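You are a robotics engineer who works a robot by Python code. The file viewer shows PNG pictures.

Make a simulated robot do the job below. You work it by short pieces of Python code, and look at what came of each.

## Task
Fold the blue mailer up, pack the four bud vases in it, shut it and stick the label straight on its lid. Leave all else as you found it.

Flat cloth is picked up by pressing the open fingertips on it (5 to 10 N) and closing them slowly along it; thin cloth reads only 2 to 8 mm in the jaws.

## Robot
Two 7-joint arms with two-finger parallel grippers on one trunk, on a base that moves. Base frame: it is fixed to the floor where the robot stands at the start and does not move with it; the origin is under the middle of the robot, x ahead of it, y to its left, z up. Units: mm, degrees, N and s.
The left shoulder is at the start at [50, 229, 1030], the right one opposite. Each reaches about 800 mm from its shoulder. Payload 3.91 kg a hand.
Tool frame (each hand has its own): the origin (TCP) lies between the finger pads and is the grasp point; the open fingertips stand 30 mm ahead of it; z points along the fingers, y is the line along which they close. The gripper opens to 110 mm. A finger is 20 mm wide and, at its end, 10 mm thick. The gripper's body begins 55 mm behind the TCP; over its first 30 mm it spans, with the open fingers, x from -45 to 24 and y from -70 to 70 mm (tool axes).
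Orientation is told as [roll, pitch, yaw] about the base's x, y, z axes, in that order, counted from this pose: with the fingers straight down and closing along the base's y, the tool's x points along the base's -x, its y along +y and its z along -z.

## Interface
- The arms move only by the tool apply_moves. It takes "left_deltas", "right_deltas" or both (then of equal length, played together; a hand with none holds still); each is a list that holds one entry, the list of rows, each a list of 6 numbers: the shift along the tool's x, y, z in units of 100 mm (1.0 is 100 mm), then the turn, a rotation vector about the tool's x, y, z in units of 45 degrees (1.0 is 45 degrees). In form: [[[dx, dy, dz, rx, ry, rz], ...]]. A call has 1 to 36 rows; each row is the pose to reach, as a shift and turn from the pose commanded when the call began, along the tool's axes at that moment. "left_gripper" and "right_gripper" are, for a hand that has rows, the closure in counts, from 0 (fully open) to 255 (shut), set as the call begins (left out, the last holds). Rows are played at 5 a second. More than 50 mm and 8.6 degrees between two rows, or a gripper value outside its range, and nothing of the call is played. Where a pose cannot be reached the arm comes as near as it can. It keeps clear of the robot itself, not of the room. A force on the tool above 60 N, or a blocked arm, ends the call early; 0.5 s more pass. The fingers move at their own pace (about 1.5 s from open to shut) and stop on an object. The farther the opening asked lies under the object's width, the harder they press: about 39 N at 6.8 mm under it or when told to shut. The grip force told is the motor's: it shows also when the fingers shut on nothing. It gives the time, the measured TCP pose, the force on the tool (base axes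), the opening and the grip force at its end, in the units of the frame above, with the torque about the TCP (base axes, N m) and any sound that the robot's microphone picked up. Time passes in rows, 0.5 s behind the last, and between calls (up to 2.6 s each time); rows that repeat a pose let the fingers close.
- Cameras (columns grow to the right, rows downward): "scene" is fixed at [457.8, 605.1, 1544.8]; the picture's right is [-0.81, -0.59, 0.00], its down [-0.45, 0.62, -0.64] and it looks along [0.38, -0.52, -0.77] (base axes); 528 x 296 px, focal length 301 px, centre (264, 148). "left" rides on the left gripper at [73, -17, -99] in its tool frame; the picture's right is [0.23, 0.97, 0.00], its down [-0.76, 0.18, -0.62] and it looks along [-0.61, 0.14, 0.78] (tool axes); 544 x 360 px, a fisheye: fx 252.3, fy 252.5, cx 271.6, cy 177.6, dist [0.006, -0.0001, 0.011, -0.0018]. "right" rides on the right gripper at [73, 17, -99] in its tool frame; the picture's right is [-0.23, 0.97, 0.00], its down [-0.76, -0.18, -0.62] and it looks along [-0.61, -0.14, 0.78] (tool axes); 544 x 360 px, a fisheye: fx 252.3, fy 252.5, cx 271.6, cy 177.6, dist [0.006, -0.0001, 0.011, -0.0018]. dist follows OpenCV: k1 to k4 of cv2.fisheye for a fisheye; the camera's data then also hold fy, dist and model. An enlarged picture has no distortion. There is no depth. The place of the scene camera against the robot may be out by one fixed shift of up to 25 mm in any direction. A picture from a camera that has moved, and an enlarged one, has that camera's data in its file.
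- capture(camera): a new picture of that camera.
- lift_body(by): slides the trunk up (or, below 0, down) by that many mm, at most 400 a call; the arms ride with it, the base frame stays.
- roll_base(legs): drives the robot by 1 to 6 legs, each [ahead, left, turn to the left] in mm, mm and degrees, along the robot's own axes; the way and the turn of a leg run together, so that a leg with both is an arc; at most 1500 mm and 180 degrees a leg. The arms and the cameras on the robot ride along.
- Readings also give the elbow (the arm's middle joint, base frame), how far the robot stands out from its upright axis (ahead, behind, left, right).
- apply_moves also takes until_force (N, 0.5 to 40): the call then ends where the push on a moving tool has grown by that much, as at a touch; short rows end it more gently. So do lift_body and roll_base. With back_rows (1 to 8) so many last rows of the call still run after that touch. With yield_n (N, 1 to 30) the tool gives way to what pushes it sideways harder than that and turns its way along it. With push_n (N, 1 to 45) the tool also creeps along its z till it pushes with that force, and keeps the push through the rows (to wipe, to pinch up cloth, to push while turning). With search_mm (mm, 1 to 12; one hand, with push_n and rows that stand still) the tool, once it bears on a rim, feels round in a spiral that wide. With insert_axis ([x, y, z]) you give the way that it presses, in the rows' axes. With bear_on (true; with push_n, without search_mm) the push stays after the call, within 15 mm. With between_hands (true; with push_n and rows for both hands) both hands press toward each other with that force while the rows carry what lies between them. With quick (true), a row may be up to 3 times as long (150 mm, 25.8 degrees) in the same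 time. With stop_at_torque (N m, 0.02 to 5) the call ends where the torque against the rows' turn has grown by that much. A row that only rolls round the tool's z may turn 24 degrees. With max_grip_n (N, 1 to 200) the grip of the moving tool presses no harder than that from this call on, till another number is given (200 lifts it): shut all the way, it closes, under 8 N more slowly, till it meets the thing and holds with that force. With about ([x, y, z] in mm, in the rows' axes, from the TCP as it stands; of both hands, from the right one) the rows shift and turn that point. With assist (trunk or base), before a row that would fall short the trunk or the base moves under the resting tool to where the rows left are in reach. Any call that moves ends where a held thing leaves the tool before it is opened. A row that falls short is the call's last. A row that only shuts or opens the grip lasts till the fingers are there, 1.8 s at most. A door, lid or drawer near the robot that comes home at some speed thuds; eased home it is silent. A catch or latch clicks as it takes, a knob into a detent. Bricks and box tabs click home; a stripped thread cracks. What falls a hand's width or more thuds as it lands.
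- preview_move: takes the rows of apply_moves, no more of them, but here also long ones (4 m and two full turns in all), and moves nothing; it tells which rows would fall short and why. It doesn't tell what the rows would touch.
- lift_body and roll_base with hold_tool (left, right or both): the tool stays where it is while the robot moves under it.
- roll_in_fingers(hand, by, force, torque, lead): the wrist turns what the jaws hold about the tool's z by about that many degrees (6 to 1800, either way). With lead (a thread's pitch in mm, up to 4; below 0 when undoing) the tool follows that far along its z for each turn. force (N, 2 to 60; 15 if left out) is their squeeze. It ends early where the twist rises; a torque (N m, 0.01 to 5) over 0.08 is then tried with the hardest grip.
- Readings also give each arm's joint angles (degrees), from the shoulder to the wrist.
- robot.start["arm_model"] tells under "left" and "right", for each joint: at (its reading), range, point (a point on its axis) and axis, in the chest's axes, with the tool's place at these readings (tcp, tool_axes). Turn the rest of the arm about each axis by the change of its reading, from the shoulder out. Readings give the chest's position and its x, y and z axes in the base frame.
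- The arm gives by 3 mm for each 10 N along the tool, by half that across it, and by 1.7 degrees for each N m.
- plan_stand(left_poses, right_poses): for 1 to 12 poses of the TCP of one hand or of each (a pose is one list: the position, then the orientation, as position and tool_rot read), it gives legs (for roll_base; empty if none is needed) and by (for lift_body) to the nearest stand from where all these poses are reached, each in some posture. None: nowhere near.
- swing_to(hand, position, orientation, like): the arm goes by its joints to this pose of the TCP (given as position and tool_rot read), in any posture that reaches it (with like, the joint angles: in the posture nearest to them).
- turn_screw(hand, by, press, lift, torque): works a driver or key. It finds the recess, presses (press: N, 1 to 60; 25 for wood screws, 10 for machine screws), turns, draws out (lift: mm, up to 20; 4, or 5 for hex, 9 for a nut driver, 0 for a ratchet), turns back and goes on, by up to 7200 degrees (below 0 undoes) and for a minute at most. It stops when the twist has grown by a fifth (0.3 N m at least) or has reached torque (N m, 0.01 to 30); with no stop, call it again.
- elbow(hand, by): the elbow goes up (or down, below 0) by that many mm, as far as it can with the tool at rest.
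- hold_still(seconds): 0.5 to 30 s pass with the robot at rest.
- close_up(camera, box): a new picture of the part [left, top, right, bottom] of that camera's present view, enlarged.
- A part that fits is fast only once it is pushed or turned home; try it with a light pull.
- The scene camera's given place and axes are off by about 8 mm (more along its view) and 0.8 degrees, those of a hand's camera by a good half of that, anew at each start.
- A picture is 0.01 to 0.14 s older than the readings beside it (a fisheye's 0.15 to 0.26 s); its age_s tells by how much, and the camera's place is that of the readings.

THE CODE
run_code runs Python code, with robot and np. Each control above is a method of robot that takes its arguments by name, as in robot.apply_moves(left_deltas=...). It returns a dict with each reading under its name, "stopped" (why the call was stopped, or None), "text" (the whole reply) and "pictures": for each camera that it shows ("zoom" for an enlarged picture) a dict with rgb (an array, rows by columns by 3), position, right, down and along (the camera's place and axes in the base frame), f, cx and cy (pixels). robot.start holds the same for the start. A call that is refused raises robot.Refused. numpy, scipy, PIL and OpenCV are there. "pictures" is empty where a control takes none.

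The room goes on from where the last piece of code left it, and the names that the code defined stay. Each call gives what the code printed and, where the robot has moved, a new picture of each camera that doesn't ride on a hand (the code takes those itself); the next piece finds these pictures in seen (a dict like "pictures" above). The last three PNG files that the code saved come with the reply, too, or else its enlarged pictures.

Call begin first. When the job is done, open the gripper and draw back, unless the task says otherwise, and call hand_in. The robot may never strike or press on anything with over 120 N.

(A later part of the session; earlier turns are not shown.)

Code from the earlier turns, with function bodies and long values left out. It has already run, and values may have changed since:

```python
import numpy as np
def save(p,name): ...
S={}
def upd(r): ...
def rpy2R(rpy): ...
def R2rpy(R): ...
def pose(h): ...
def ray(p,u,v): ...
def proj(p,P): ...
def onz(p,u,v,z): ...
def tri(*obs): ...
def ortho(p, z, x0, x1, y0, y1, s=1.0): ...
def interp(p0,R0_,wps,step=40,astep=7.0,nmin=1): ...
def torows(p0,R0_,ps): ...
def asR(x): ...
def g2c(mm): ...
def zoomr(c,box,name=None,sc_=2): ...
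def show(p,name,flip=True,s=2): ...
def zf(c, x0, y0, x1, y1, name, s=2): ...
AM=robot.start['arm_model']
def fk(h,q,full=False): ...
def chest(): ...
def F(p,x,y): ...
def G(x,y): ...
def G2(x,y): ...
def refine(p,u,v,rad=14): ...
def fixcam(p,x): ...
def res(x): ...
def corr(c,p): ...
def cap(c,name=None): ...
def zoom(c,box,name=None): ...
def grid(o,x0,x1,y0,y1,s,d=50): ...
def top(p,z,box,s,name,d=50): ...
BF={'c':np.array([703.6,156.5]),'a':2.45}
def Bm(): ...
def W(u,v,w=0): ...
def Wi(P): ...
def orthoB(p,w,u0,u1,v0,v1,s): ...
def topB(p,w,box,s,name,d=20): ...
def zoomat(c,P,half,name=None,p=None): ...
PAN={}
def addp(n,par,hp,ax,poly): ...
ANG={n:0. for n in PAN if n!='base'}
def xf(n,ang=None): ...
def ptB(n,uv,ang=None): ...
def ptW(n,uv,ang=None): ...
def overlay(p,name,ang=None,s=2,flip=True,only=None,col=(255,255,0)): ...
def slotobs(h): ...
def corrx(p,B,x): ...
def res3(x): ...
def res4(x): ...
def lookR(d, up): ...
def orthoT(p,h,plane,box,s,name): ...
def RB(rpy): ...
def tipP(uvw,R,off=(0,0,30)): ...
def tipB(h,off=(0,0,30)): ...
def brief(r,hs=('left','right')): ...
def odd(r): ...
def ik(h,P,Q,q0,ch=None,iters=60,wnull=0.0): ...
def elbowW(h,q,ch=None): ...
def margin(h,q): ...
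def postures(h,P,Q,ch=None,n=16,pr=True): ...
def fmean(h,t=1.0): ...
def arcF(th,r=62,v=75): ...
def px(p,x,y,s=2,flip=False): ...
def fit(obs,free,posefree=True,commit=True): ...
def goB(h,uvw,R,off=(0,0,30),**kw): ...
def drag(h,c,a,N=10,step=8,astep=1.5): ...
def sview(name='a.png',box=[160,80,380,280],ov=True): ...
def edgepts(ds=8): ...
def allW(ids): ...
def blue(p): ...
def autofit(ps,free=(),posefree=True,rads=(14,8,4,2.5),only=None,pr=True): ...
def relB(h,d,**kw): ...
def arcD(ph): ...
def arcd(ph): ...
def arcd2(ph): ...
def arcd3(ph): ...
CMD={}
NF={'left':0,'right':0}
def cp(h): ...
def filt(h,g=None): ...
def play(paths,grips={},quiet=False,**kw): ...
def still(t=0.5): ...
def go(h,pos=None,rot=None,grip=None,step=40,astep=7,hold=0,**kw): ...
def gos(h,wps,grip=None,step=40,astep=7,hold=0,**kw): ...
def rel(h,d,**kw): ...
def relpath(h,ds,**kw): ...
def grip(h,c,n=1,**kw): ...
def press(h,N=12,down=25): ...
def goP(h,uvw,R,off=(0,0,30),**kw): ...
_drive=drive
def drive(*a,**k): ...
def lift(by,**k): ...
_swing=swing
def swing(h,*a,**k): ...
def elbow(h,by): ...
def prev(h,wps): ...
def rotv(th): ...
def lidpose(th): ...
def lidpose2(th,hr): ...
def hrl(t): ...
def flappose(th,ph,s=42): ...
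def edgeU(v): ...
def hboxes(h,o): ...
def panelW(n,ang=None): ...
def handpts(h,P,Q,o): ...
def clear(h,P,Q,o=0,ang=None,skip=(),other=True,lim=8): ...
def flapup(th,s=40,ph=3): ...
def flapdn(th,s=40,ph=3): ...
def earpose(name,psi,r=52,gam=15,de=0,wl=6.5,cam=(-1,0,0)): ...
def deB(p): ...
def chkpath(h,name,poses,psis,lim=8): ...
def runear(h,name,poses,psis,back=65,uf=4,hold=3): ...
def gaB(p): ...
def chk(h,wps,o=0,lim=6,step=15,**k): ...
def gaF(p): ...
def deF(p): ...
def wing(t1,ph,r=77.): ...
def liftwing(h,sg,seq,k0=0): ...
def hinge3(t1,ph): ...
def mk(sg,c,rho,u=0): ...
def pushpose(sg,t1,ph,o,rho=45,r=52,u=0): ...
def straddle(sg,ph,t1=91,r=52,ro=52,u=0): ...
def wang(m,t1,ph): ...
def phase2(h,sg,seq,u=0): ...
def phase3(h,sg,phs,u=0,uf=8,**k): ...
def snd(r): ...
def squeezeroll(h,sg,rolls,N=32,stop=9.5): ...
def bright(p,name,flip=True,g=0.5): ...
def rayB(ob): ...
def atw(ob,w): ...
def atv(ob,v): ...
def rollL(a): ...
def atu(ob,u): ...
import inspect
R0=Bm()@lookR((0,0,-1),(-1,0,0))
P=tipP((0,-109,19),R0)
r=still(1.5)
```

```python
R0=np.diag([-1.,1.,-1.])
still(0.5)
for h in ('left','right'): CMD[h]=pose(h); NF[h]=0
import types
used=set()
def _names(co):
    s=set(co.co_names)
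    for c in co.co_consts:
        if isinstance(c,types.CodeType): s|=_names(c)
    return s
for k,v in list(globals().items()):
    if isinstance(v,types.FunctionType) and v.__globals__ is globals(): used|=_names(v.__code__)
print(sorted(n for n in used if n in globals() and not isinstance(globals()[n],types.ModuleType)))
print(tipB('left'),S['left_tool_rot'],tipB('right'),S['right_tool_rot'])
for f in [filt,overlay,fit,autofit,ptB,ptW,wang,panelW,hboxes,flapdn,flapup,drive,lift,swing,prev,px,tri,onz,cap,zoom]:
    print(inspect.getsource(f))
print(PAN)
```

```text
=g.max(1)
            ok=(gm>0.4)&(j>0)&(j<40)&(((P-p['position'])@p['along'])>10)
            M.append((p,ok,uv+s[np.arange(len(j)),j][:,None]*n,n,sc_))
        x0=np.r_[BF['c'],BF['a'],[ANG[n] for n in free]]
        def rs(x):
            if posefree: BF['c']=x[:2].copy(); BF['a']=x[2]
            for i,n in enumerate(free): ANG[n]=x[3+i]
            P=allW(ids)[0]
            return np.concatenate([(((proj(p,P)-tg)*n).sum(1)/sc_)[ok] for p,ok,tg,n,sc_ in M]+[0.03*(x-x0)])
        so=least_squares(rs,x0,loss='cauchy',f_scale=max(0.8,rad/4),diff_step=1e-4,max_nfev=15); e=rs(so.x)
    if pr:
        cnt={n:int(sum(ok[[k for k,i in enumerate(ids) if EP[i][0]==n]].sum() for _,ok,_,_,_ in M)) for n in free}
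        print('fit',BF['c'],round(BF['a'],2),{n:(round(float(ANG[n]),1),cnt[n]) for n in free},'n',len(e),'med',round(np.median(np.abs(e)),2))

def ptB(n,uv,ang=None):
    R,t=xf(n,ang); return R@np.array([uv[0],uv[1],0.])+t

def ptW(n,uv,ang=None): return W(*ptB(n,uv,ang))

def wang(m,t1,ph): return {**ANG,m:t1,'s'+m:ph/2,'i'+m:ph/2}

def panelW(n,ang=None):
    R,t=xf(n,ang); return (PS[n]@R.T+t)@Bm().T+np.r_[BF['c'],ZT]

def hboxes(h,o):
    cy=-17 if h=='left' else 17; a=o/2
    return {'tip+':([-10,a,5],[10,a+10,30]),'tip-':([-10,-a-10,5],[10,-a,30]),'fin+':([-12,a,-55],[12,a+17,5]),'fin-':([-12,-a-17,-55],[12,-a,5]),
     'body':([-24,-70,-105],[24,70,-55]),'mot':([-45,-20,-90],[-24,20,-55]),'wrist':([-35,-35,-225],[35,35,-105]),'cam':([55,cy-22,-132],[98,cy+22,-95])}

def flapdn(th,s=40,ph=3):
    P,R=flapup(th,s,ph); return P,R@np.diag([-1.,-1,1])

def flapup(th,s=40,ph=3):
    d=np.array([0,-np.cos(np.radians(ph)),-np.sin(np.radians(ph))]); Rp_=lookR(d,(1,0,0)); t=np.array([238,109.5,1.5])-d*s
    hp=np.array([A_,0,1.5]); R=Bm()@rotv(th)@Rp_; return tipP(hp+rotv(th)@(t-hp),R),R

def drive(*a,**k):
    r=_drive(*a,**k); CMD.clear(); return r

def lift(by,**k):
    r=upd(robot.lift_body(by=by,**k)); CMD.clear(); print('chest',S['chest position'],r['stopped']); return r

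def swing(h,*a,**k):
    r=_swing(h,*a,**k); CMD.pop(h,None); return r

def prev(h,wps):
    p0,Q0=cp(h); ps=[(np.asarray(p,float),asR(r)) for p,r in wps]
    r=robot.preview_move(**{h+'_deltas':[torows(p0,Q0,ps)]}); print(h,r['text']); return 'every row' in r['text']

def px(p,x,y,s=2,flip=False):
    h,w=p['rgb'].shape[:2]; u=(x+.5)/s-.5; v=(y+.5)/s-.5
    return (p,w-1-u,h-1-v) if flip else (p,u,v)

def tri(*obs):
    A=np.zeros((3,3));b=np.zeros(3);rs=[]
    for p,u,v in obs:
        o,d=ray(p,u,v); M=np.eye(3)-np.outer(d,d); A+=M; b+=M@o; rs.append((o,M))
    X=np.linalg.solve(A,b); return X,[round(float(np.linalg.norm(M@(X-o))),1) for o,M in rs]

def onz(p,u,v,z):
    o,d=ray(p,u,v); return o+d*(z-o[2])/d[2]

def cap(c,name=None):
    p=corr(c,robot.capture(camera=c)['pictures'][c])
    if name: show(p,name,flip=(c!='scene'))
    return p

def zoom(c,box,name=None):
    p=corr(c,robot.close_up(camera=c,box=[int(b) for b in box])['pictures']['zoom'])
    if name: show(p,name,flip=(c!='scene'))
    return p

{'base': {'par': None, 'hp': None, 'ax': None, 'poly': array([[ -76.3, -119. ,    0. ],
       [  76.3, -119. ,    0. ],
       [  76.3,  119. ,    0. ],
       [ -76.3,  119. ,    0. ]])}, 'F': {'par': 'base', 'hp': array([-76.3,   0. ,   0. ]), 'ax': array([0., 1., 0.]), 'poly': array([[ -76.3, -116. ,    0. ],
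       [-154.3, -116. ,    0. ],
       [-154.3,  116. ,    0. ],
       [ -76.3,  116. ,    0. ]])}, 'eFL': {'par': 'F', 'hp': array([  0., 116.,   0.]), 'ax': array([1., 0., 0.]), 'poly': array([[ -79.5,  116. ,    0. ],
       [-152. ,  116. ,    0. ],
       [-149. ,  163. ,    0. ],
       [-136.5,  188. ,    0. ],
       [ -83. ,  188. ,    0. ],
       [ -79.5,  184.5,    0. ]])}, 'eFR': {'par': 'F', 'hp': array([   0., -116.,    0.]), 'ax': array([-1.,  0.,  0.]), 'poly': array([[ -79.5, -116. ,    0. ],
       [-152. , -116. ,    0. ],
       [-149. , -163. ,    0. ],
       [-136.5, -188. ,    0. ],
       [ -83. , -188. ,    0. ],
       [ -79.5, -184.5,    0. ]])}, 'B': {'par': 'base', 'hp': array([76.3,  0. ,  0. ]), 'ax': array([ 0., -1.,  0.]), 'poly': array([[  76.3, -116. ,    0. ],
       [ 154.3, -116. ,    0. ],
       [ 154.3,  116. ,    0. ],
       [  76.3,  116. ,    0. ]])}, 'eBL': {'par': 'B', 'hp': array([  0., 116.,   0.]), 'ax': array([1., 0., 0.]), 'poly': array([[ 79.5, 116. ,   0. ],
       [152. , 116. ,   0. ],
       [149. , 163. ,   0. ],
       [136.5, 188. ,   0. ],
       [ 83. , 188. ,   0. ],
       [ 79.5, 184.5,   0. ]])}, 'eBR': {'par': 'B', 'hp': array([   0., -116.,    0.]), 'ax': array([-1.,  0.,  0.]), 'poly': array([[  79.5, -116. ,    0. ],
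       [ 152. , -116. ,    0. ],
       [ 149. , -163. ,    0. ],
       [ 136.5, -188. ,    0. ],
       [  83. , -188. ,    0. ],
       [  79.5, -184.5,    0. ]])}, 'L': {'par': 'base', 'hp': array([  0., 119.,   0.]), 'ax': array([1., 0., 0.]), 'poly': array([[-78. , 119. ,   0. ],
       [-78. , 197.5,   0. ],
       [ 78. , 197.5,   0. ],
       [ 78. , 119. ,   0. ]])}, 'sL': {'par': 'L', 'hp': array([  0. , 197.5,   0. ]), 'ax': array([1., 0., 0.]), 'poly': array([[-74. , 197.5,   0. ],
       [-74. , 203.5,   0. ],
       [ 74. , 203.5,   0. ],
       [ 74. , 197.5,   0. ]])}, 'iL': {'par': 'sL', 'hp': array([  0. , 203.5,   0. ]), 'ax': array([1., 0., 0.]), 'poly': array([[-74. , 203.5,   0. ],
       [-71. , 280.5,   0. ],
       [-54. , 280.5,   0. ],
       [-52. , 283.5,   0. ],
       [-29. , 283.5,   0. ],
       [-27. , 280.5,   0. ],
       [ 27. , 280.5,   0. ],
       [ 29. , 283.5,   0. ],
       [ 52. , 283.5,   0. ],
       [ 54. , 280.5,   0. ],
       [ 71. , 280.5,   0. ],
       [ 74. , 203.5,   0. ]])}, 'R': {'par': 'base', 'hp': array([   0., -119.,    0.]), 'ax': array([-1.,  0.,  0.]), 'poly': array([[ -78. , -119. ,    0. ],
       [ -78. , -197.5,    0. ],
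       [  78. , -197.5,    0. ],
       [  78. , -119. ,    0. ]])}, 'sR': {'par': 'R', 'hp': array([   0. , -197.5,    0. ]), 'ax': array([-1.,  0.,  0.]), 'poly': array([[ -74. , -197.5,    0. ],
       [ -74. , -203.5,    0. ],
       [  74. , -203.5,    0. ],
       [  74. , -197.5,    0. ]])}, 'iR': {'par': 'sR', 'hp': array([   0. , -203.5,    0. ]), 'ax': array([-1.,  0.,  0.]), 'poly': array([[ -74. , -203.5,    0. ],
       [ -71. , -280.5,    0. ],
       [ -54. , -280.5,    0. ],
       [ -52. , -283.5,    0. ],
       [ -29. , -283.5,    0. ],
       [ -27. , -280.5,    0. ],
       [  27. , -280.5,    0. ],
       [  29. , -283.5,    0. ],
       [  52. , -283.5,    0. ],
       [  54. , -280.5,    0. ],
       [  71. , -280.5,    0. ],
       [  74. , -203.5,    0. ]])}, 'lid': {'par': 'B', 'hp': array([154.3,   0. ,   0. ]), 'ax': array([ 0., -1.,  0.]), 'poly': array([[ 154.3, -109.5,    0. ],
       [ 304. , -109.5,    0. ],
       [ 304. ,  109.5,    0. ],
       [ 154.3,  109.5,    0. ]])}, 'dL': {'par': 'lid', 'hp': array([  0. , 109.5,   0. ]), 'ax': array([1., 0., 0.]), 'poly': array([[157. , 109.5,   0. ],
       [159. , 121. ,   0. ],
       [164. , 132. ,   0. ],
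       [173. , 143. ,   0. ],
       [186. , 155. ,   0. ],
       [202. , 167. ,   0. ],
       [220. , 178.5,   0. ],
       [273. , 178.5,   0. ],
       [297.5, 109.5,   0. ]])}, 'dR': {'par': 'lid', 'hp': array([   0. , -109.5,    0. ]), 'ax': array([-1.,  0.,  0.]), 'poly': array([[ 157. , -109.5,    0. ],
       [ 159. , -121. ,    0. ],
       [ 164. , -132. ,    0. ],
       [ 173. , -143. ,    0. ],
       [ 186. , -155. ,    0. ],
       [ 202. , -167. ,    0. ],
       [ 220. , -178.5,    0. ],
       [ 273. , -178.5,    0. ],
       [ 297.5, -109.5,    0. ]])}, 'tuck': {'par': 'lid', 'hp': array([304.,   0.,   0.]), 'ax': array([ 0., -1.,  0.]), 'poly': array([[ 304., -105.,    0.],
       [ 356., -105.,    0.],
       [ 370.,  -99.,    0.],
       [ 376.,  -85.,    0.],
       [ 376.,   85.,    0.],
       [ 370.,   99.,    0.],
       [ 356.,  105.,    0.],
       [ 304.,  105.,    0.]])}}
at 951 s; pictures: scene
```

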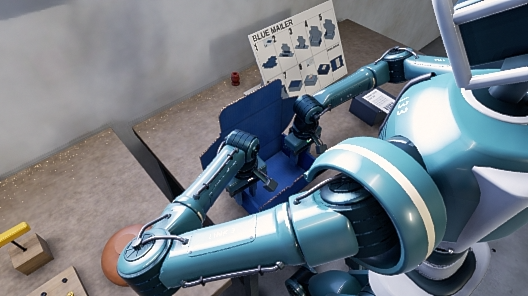

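```python
RES=sorted(n for n in used if n in globals() and not isinstance(globals()[n],(types.ModuleType,types.FunctionType)))
print(RES)
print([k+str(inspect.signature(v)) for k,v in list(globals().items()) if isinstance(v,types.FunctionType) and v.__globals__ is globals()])
print(tipB('left'),S['left_tool_rot'],tipB('right'),S['right_tool_rot'])
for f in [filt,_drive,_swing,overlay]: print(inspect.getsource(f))
```

```text
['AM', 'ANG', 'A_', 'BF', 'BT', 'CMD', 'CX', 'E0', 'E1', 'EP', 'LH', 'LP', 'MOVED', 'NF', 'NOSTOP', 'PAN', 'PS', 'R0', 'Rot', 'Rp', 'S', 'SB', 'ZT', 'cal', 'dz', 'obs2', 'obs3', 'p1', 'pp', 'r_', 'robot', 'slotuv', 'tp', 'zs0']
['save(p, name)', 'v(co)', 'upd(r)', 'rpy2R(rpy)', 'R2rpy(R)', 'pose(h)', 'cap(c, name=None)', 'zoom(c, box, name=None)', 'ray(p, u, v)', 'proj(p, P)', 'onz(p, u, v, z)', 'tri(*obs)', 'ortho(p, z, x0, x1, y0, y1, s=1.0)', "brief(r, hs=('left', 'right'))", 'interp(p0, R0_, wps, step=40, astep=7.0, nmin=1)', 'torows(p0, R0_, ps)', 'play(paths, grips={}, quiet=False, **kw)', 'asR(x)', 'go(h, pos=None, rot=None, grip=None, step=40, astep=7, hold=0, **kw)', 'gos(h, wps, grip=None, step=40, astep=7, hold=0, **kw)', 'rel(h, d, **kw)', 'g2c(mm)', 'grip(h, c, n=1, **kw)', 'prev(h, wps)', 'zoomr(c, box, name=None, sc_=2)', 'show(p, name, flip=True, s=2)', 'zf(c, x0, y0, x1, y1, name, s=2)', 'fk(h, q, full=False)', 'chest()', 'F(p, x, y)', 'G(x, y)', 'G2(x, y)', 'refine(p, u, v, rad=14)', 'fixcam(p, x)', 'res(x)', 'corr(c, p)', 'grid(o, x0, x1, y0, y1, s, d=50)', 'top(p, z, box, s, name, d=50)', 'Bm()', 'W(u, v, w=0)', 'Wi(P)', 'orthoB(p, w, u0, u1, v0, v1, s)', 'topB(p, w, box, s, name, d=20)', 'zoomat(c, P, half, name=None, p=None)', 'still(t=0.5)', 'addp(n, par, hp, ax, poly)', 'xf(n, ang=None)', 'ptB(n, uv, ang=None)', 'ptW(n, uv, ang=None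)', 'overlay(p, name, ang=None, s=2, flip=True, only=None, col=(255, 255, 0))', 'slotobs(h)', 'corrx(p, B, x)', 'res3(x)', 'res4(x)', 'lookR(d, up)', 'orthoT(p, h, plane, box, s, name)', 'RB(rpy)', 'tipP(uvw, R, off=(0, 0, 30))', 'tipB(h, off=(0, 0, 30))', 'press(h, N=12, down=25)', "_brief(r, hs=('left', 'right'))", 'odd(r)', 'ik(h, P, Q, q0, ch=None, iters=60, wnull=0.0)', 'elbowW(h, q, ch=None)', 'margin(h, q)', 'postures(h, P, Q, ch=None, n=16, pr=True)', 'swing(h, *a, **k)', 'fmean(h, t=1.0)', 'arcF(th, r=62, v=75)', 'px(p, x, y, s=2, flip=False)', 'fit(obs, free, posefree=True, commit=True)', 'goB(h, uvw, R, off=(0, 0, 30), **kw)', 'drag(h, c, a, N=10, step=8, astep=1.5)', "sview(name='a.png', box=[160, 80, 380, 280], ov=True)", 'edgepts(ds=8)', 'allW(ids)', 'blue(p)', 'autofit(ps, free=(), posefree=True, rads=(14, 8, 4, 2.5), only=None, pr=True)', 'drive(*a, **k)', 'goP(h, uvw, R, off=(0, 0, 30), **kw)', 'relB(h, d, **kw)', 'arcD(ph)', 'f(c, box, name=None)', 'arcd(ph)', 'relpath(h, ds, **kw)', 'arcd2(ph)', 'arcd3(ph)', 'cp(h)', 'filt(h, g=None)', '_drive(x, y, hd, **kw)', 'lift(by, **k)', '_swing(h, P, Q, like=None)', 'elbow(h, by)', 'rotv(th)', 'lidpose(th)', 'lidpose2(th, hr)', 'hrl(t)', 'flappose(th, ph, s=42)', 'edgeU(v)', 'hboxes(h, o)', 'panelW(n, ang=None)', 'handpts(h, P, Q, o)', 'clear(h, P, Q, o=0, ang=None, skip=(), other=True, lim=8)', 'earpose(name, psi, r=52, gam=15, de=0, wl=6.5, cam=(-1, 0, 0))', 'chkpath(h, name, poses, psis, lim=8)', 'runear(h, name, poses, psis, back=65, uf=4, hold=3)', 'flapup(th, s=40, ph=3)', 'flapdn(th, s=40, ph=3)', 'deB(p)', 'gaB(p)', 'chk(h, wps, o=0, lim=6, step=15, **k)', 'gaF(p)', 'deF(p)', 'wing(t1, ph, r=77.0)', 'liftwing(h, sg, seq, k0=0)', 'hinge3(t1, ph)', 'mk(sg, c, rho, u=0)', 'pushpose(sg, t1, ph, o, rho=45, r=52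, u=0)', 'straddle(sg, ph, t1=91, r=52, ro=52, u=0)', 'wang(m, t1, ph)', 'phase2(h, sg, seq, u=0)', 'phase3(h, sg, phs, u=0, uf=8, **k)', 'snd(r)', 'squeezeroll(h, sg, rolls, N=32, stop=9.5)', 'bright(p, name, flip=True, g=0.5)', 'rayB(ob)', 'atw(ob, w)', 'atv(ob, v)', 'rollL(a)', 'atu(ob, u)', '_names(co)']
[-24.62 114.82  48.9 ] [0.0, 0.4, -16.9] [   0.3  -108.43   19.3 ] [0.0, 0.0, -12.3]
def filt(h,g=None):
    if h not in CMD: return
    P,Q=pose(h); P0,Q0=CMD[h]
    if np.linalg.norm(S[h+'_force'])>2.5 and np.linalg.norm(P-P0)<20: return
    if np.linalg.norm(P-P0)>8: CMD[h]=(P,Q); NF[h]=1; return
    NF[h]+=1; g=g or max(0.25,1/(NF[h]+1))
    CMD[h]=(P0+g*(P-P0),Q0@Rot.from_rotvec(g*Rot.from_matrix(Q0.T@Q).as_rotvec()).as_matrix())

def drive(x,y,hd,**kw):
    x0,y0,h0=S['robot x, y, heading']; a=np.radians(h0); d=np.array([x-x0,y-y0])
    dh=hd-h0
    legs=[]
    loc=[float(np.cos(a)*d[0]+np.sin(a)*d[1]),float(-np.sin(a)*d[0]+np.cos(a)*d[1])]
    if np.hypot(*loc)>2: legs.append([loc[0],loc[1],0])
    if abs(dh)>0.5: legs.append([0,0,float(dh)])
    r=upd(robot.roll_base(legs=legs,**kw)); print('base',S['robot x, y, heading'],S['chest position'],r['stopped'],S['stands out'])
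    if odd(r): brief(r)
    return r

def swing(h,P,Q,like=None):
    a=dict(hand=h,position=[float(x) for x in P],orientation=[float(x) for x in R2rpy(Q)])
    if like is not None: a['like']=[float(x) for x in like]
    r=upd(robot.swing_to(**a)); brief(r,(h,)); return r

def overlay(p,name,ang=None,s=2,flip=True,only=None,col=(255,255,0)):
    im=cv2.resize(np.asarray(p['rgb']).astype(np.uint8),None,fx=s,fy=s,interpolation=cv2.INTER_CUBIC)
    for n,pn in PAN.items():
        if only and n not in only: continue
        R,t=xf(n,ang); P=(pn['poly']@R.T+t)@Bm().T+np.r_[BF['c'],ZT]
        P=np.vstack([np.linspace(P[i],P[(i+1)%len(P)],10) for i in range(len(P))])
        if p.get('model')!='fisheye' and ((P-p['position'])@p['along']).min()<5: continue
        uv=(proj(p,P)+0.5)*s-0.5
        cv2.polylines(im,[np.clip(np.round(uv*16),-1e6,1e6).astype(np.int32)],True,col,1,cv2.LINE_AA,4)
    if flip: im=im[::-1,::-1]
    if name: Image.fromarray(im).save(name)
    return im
at 951 s; pictures: none, as the robot has not moved
```

```python
RD=Bm()@lookR((0,0,-1),(-1,0,0))
ANG.update(R=90,sR=89.5,iR=89.5)
r=relB('right',(0,0,90),step=15,until_force=5,quiet=True); print(r['stopped'],snd(r))
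r=relB('left',(0,0,62),step=15,until_force=5,quiet=True); print(r['stopped'],snd(r))
r=play({'left':interp(*cp('left'),[(tipP((-25,115,150),RD),RD)],20),'right':interp(*cp('right'),[(tipP((-25,-115,150),RD),RD)],20)},quiet=True)
still(0.5)
pl=cap('left'); pr_=cap('right')
autofit([pl,pr_],free=('B','F','lid'))
overlay(pl,'l1.png'); overlay(pr_,'r1.png');
```

```text
None []
None []
fit [730.15 178.39] -14.12 {'B': (88.4, 26), 'F': (85.8, 50), 'lid': (-723.8, 3)} n 349 med 0.52
at 960 s; pictures: scene, l1.png, r1.png
```

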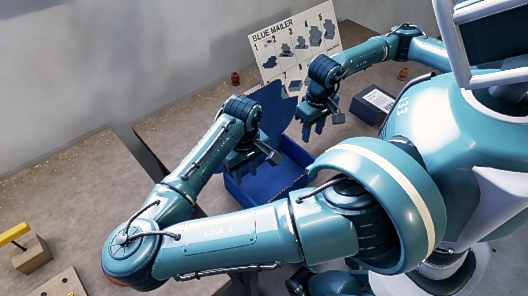

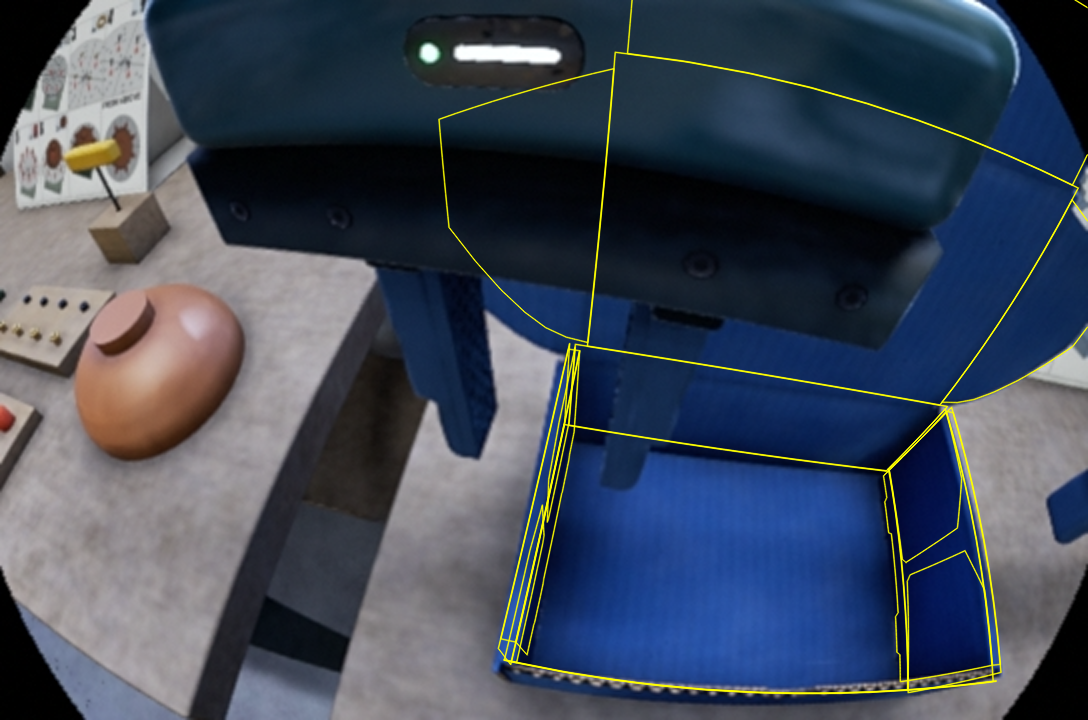

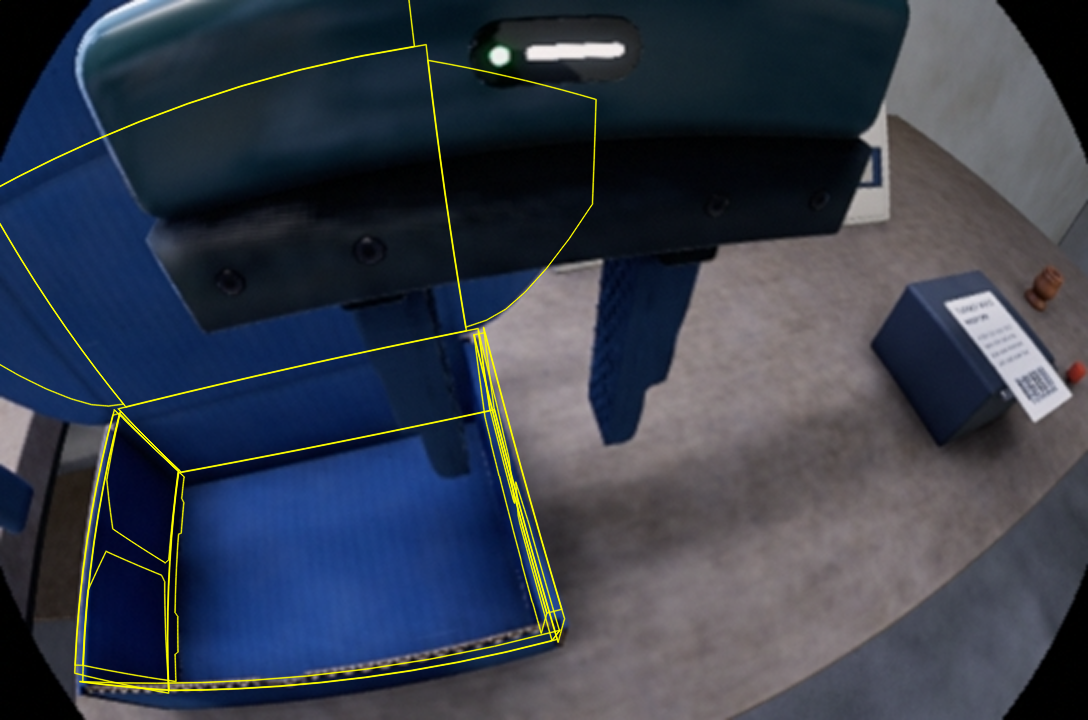

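```python
BF['c']=np.array([727.15,176.27]); BF['a']=-16.47
Pw=W(0.3,-108.4,0)
BF['a']=-12.3; BF['c']=Pw[:2]+(Bm()@np.array([0,115.5,0]))[:2]
ANG.update(F=90,B=87,lid=0)
print(BF)
autofit([pl,pr_],free=(),rads=(6,4,2.5))
overlay(pl,'l1.png'); 
bright(zoomat('left',W(0,-112,8),38),'z1.png'); 
bright(zoomat('right',W(0,112,8),38),'z2.png')
```

```text
{'c': array([721.31, 185.08]), 'a': -12.3}
fit [723.17 183.41] -12.15 {} n 388 med 0.71
at 960 s; pictures: l1.png, z1.png, z2.png
```

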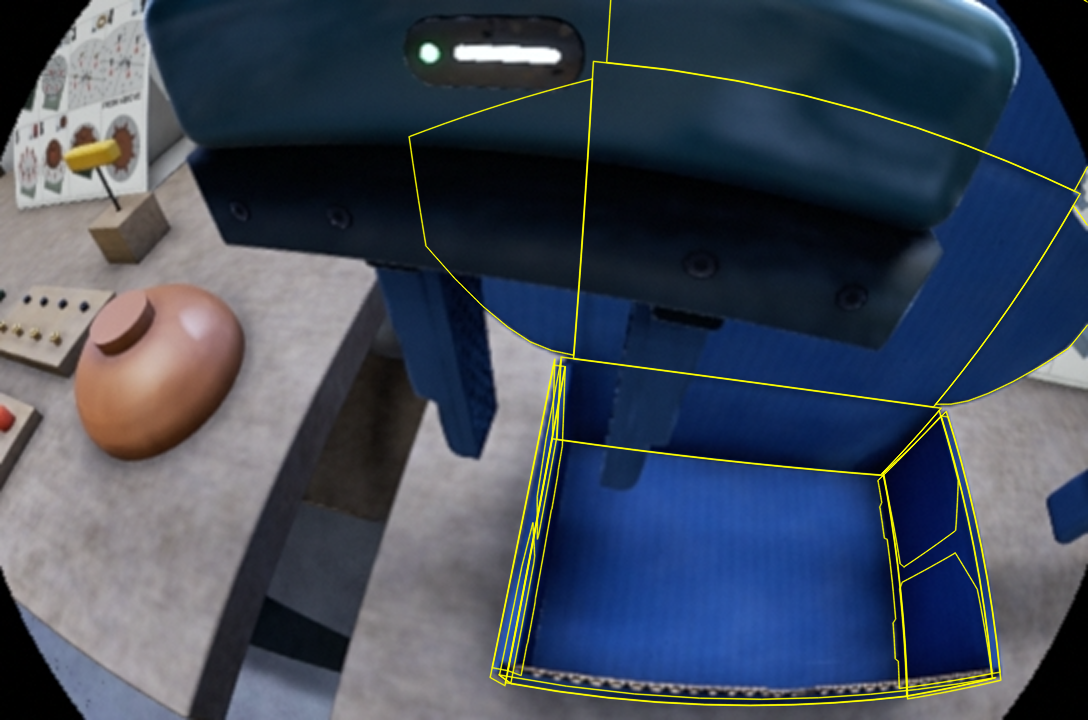

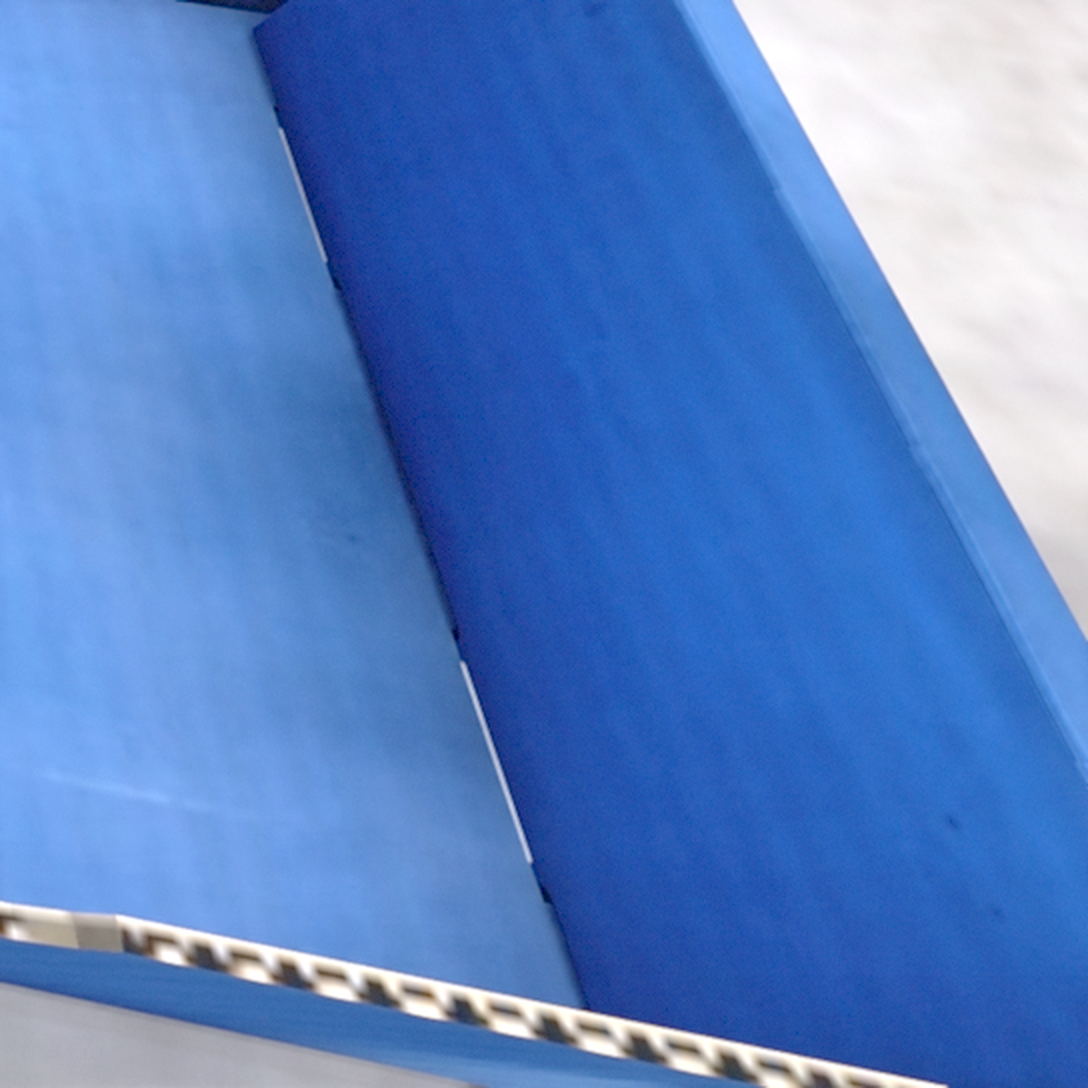

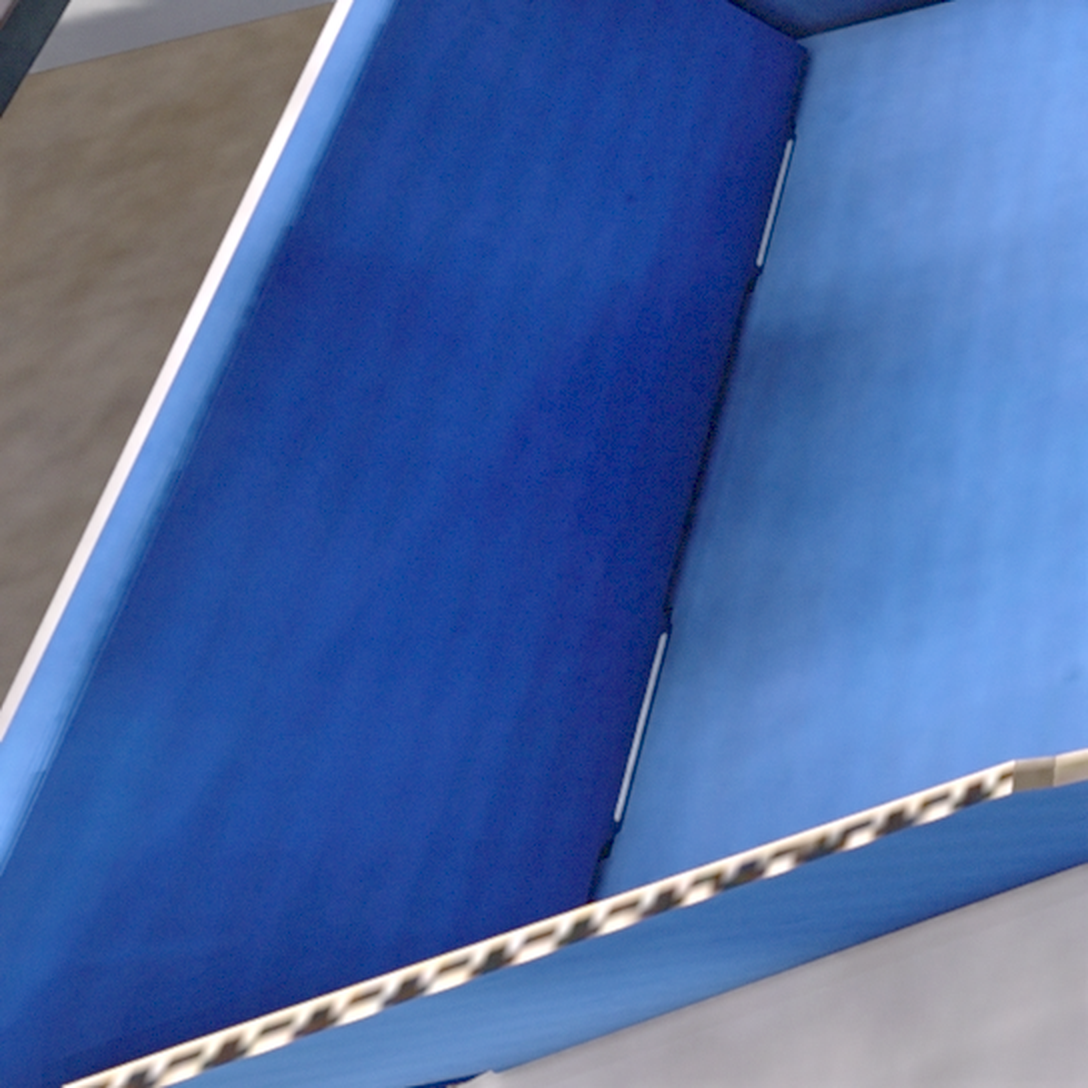

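```python
RD=Bm()@lookR((0,0,-1),(-1,0,0))
r=gos('left',[(tipP((-3,114.5,100),RD),RD)],step=15,quiet=True); still(0.5)
r=gos('left',[(tipP((-3,114.5,19),RD),RD)],step=6,until_force=4,quiet=True); print(r['stopped'],snd(r),tipB('left'))
r=play({'left':[cp('left')]*10},{'left':255},quiet=True,max_grip_n=45); print(snd(r),S['left_opening'],S['left_grasp_force'],S['left_ft_torque'],r['stopped'])
r=still(1.5); print(snd(r),S['left_opening'],S['left_grasp_force'],S['left_ft_torque'],Bm().T@np.array(r['left_mean force']))
r=grip('left',g2c(40),6); print(snd(r),S['left_opening']); r=still(1.5); print(snd(r))
bright(zoomat('right',W(0,112,8),38),'z2.png')
```

```text
None [] [ -2.   115.35  19.  ]
[] 8.7 39.0 [-0.08, 0.05, -0.03] None
[] 8.7 39.2 [-0.06, -0.03, -0.08] [-0.02  0.09 -0.17]
[] 40.6
[]
at 973 s; pictures: scene, z2.png
```

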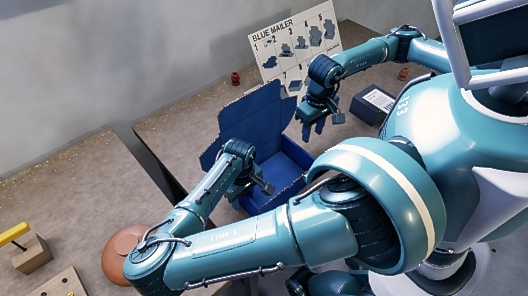

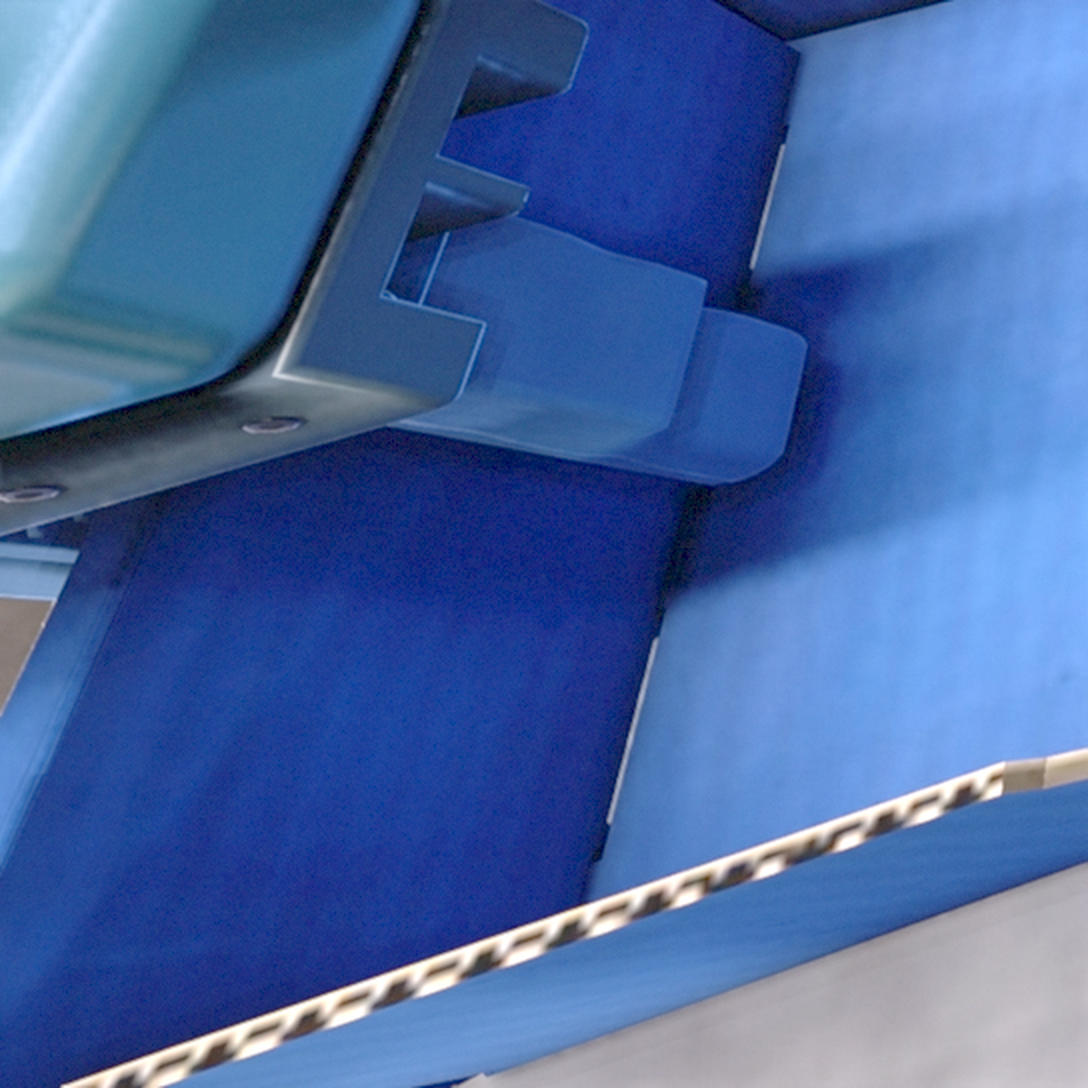

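```python
r=gos('left',[(tipP((-3,114.5,100),RD),RD)],step=15,quiet=True); print(snd(r))
r=grip('left',255,6); r=still(0.5); print(snd(r))
r=gos('left',[(tipP((-3,113,92),RD),RD)],step=15,quiet=True); still(0.5)
r=gos('left',[(tipP((-3,113,74),RD),RD)],step=1.5,until_force=3,quiet=True); print(r['stopped'],snd(r),tipB('left'))
r=play({'left':[cp('left')]*10},quiet=True,push_n=16); print(snd(r),tipB('left'),S['left_force'])
r=still(0.5); print(snd(r))
r=relB('left',(0,0,25),step=8,quiet=True); print(snd(r)); r=still(0.5); print(snd(r))
bright(zoomat('right',W(0,112,8),38),'z2.png')
```

```text
[]
[]
t=980.1 STOP=stopped in row 9 (left hand): the force on the tool changed by as much as was asked; the commanded pose now li
  left: tipB=[ -2.9 114.2  81.9] rot=[0.1, 0.0, -11.9] F=[-1.0, 0.0, 1.1] open=0.0 g=25.6 q=[55, 58, -74, 124, 68, -88, 68]
  [heard] click, click
stopped in row 9 (left hand): the force on the tool changed by as much as was asked; the commanded pose now lies on the row's line, as far along as the tool got ['heard: click, click'] [ -2.86 114.2   81.9 ]
[] [ -2.33 112.14  80.3 ] [-2.1, 0.2, 15.9]
[]
[]
[]
at 984 s; pictures: scene, z2.png
```

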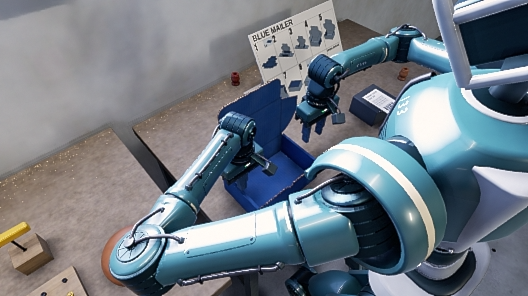

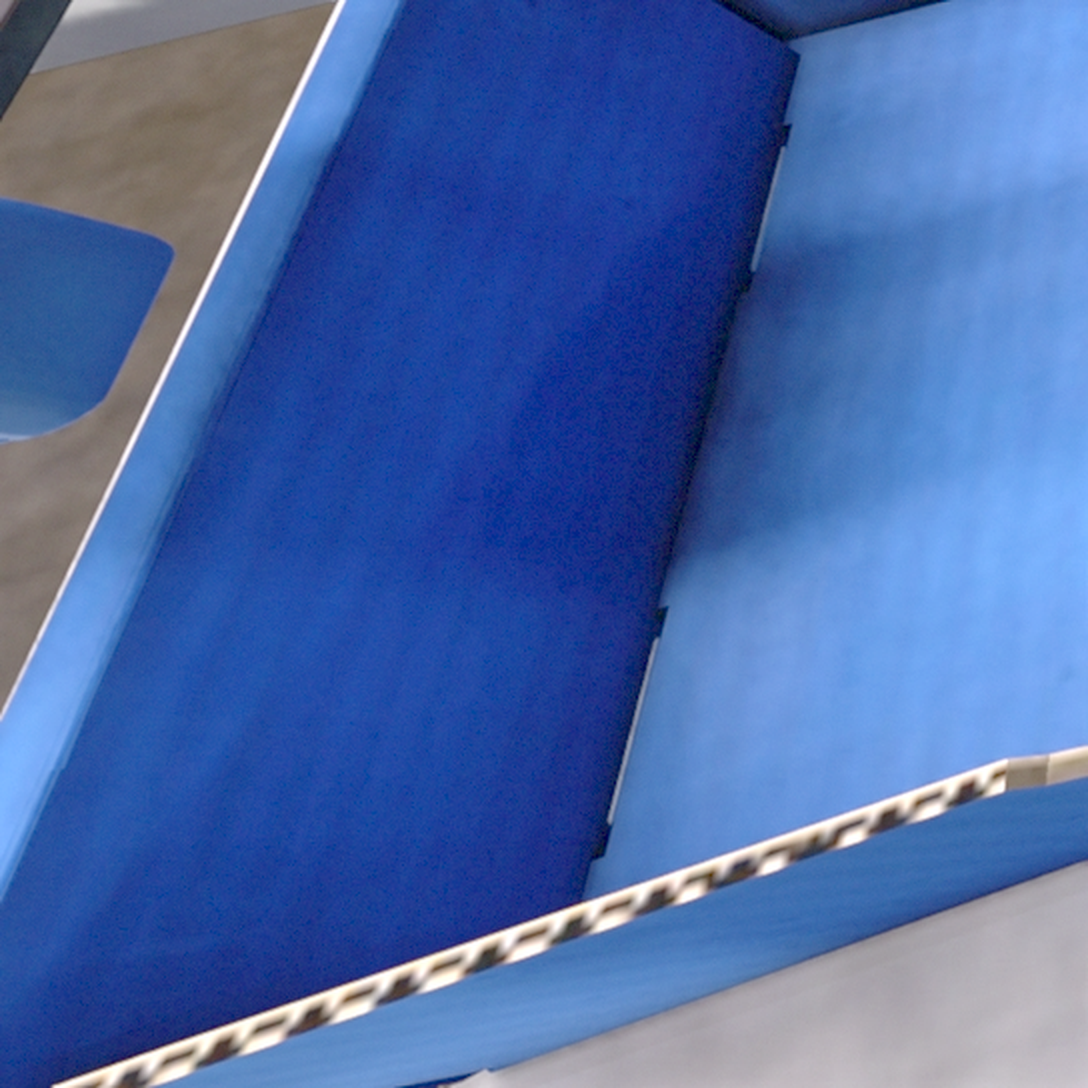

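```python
r=gos('left',[(tipP((-25,115,150),RD),RD)],step=20,quiet=True)
r=gos('right',[(tipP((-3,-112,100),RD),RD)],grip=255,step=15,quiet=True,hold=3,max_grip_n=15); still(0.5)
r=gos('right',[(tipP((-3,-112,74),RD),RD)],step=1.5,until_force=3,quiet=True); print(r['stopped'],snd(r),tipB('right'))
r=play({'right':[cp('right')]*10},quiet=True,push_n=16); print(snd(r),tipB('right'),S['right_force'])
r=still(0.5); print(snd(r))
r=relB('right',(0,0,25),step=8,quiet=True); print(snd(r)); r=still(0.5); print(snd(r))
bright(zoomat('left',W(0,-112,8),38),'z1.png')
```

```text
stopped in row 14 (right hand): the force on the tool changed by as much as was asked; the commanded pose now lies on the row's line, as far along as the tool got [] [  -4.43 -113.44   81.9 ]
[] [  -4.17 -112.37   81.1 ] [-1.3, -0.1, 15.2]
[]
[]
[]
at 995 s; pictures: scene, z1.png
```

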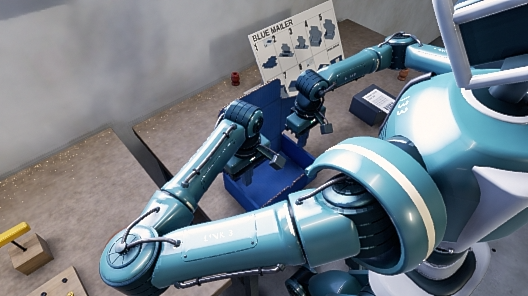

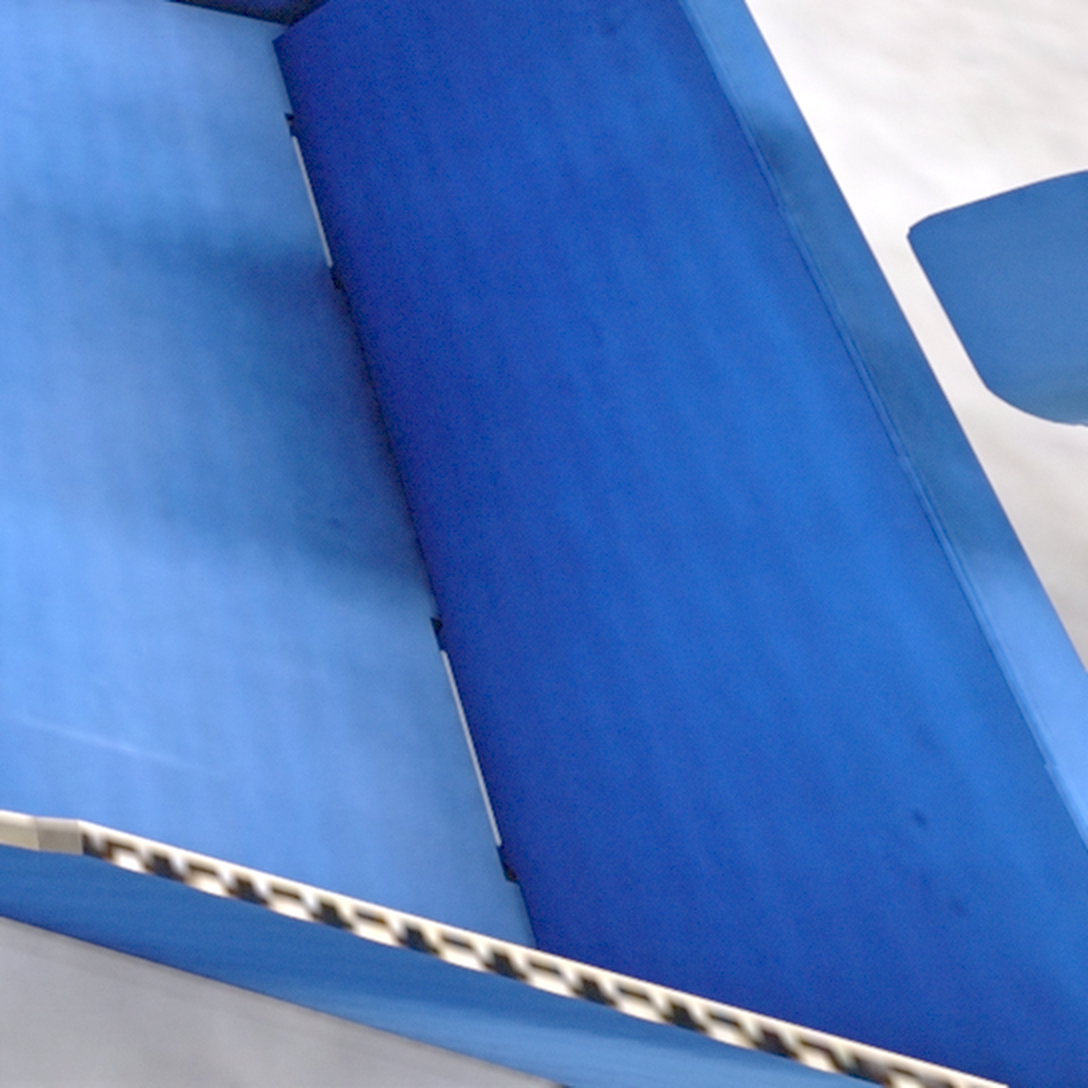

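```python
r=gos('right',[(tipP((-50,-130,200),RD),RD)],step=25,quiet=True)
Qs=lookR((0.75,-0.55,-0.35),(0,0,1)); Ps=np.array([620,-330,1130.])
postures('right',Ps,Qs)
Qs2=lookR((0.35,-0.45,-0.8),(-1,0.6,0)); 
postures('right',Ps,Qs2)
print(S['robot x, y, heading'],S['stands out'],S['chest position'],S['right_joint angles'],S['left_joint angles'])
print(AM['right'] if 'right' in AM else AM)
```

```text
right [37, -15, 43, 143, -1, -98, 144] margin 1 elbow [527. -43. 963.]
right [139, -19, 133, 143, -25, -67, 46] margin 1 elbow [ 545.  -28. 1414.]
right [28, 110, -37, 143, 19, -56, -81] margin 1 elbow [ 207. -321. 1288.]
right [-26, 69, 35, 143, 25, -71, -120] margin 1 elbow [ 208. -320. 1099.]
right [-17, 63, 29, 143, -155, 74, 53] margin 1 elbow [ 220. -309. 1065.]
right [99, 84, -81, 126, -113, 95, -132] margin 18 elbow [ 284. -356. 1209.]
right [89, 83, -71, 126, 66, -96, 47] margin 18 elbow [ 286. -356. 1203.]
right [-3, 115, 9, 126, 78, -71, 55] margin 18 elbow [ 266. -324. 1327.]
right [64, -22, 43, 126, -57, -110, -67] margin 1 elbow [ 610.  -31. 1079.]
[339.3, 185.6, -17.2] [399.0, 295.0, 555.0, 376.0] [343.2, 185.5, 1197.2] [81.3, 20.6, -81.9, 118.8, -94.7, 98.5, -87.8] [60.2, 61.2, -68.1, 131.9, 76.5, -95.8, 72.6]
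{'at': [92.42, 26.51, -64.64, 102.9, -81.35, 115.16, -101.19], 'range': [[-66.0, 170.0], [-23.0, 147.0], [-147.0, 147.0], [2.0, 144.0], [-164.0, 164.0], [-115.0, 115.0], [-172.0, 172.0]], 'point': [[50.0, -164.6, 0.0], [50.0, -229.0, 0.0], [133.1, -270.5, 3.5], [334.9, -351.2, 20.6], [370.9, -271.1, 64.2], [406.7, -89.9, 150.9], [406.7, -89.9, 95.9]], 'axis': [[0.0, -1.0, 0.0], [0.0422, 0.0, -0.9991], [0.8941, -0.4464, 0.0378], [-0.2291, -0.3832, 0.8948], [0.1757, 0.8879, 0.4252], [-0.981, 0.1941, 0.0], [0.0, 0.0, -1.0]], 'slides': [False, False, False, False, False, False, False], 'tcp': [406.7, -89.9, -39.1], 'tool_axes': [[-1.0, 0.0001, 0.0], [0.0001, 1.0, 0.0], [0.0, 0.0, -1.0]]}
at 997 s; pictures: scene
```

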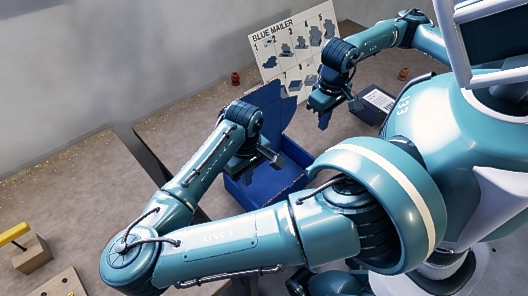

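```python
Qa=lookR((0.1,-0.1,-1),(-0.8,0.6,0)); Pa=np.array([640,-200,1130.])
Pb=np.array([560,-480,1130.]); Qb=lookR((0.1,-0.05,-1),(-0.95,0.3,0))
if prev('right',[(Pa,Qa),(Pb,Qb)]):
    gos('right',[(Pa,Qa)],quiet=True); still(0.5); sv1=cap('right','r1.png')
    gos('right',[(Pb,Qb)]); still(0.5); sv2=cap('right','r2.png')
```

```text
right right hand would fall short: row 2 (row 2: joint 7 at its end (1 is at the shoulder); short by 37.0 mm and 3.0 degrees; another posture of the arm reaches the last pose; with assist the robot looks for a place from which the rows are in reach)
at 997 s; pictures: scene
```

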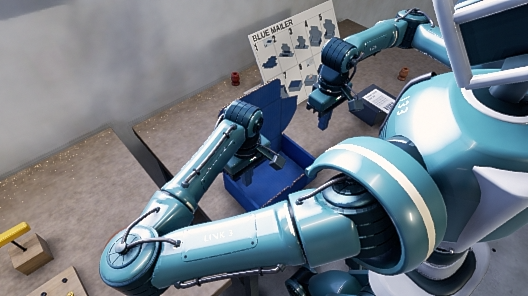

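```python
Qa=lookR((0.1,-0.1,-1),(-0.8,0.6,0)); Pa=np.array([640,-200,1130.])
Pb=np.array([560,-450,1130.]); Qb=lookR((0.15,-0.2,-1),(-0.55,0.8,0))
if prev('right',[(Pa,Qa),(Pb,Qb)]):
    gos('right',[(Pa,Qa)],quiet=True); still(0.5); sv1=cap('right','r1.png')
    gos('right',[(Pb,Qb)]); still(0.5); sv2=cap('right','r2.png')
```

```text
right every row is in reach
t=1001.3
  right: tipB=[ -21.7 -660.2  317.8] rot=[0.8, -14.0, -55.5] F=[-0.8, 0.5, 0.2] open=0.0 g=0.1 q=[89, 88, -68, 96, -98, 100, -136]
at 1002 s; pictures: scene, r1.png, r2.png
```

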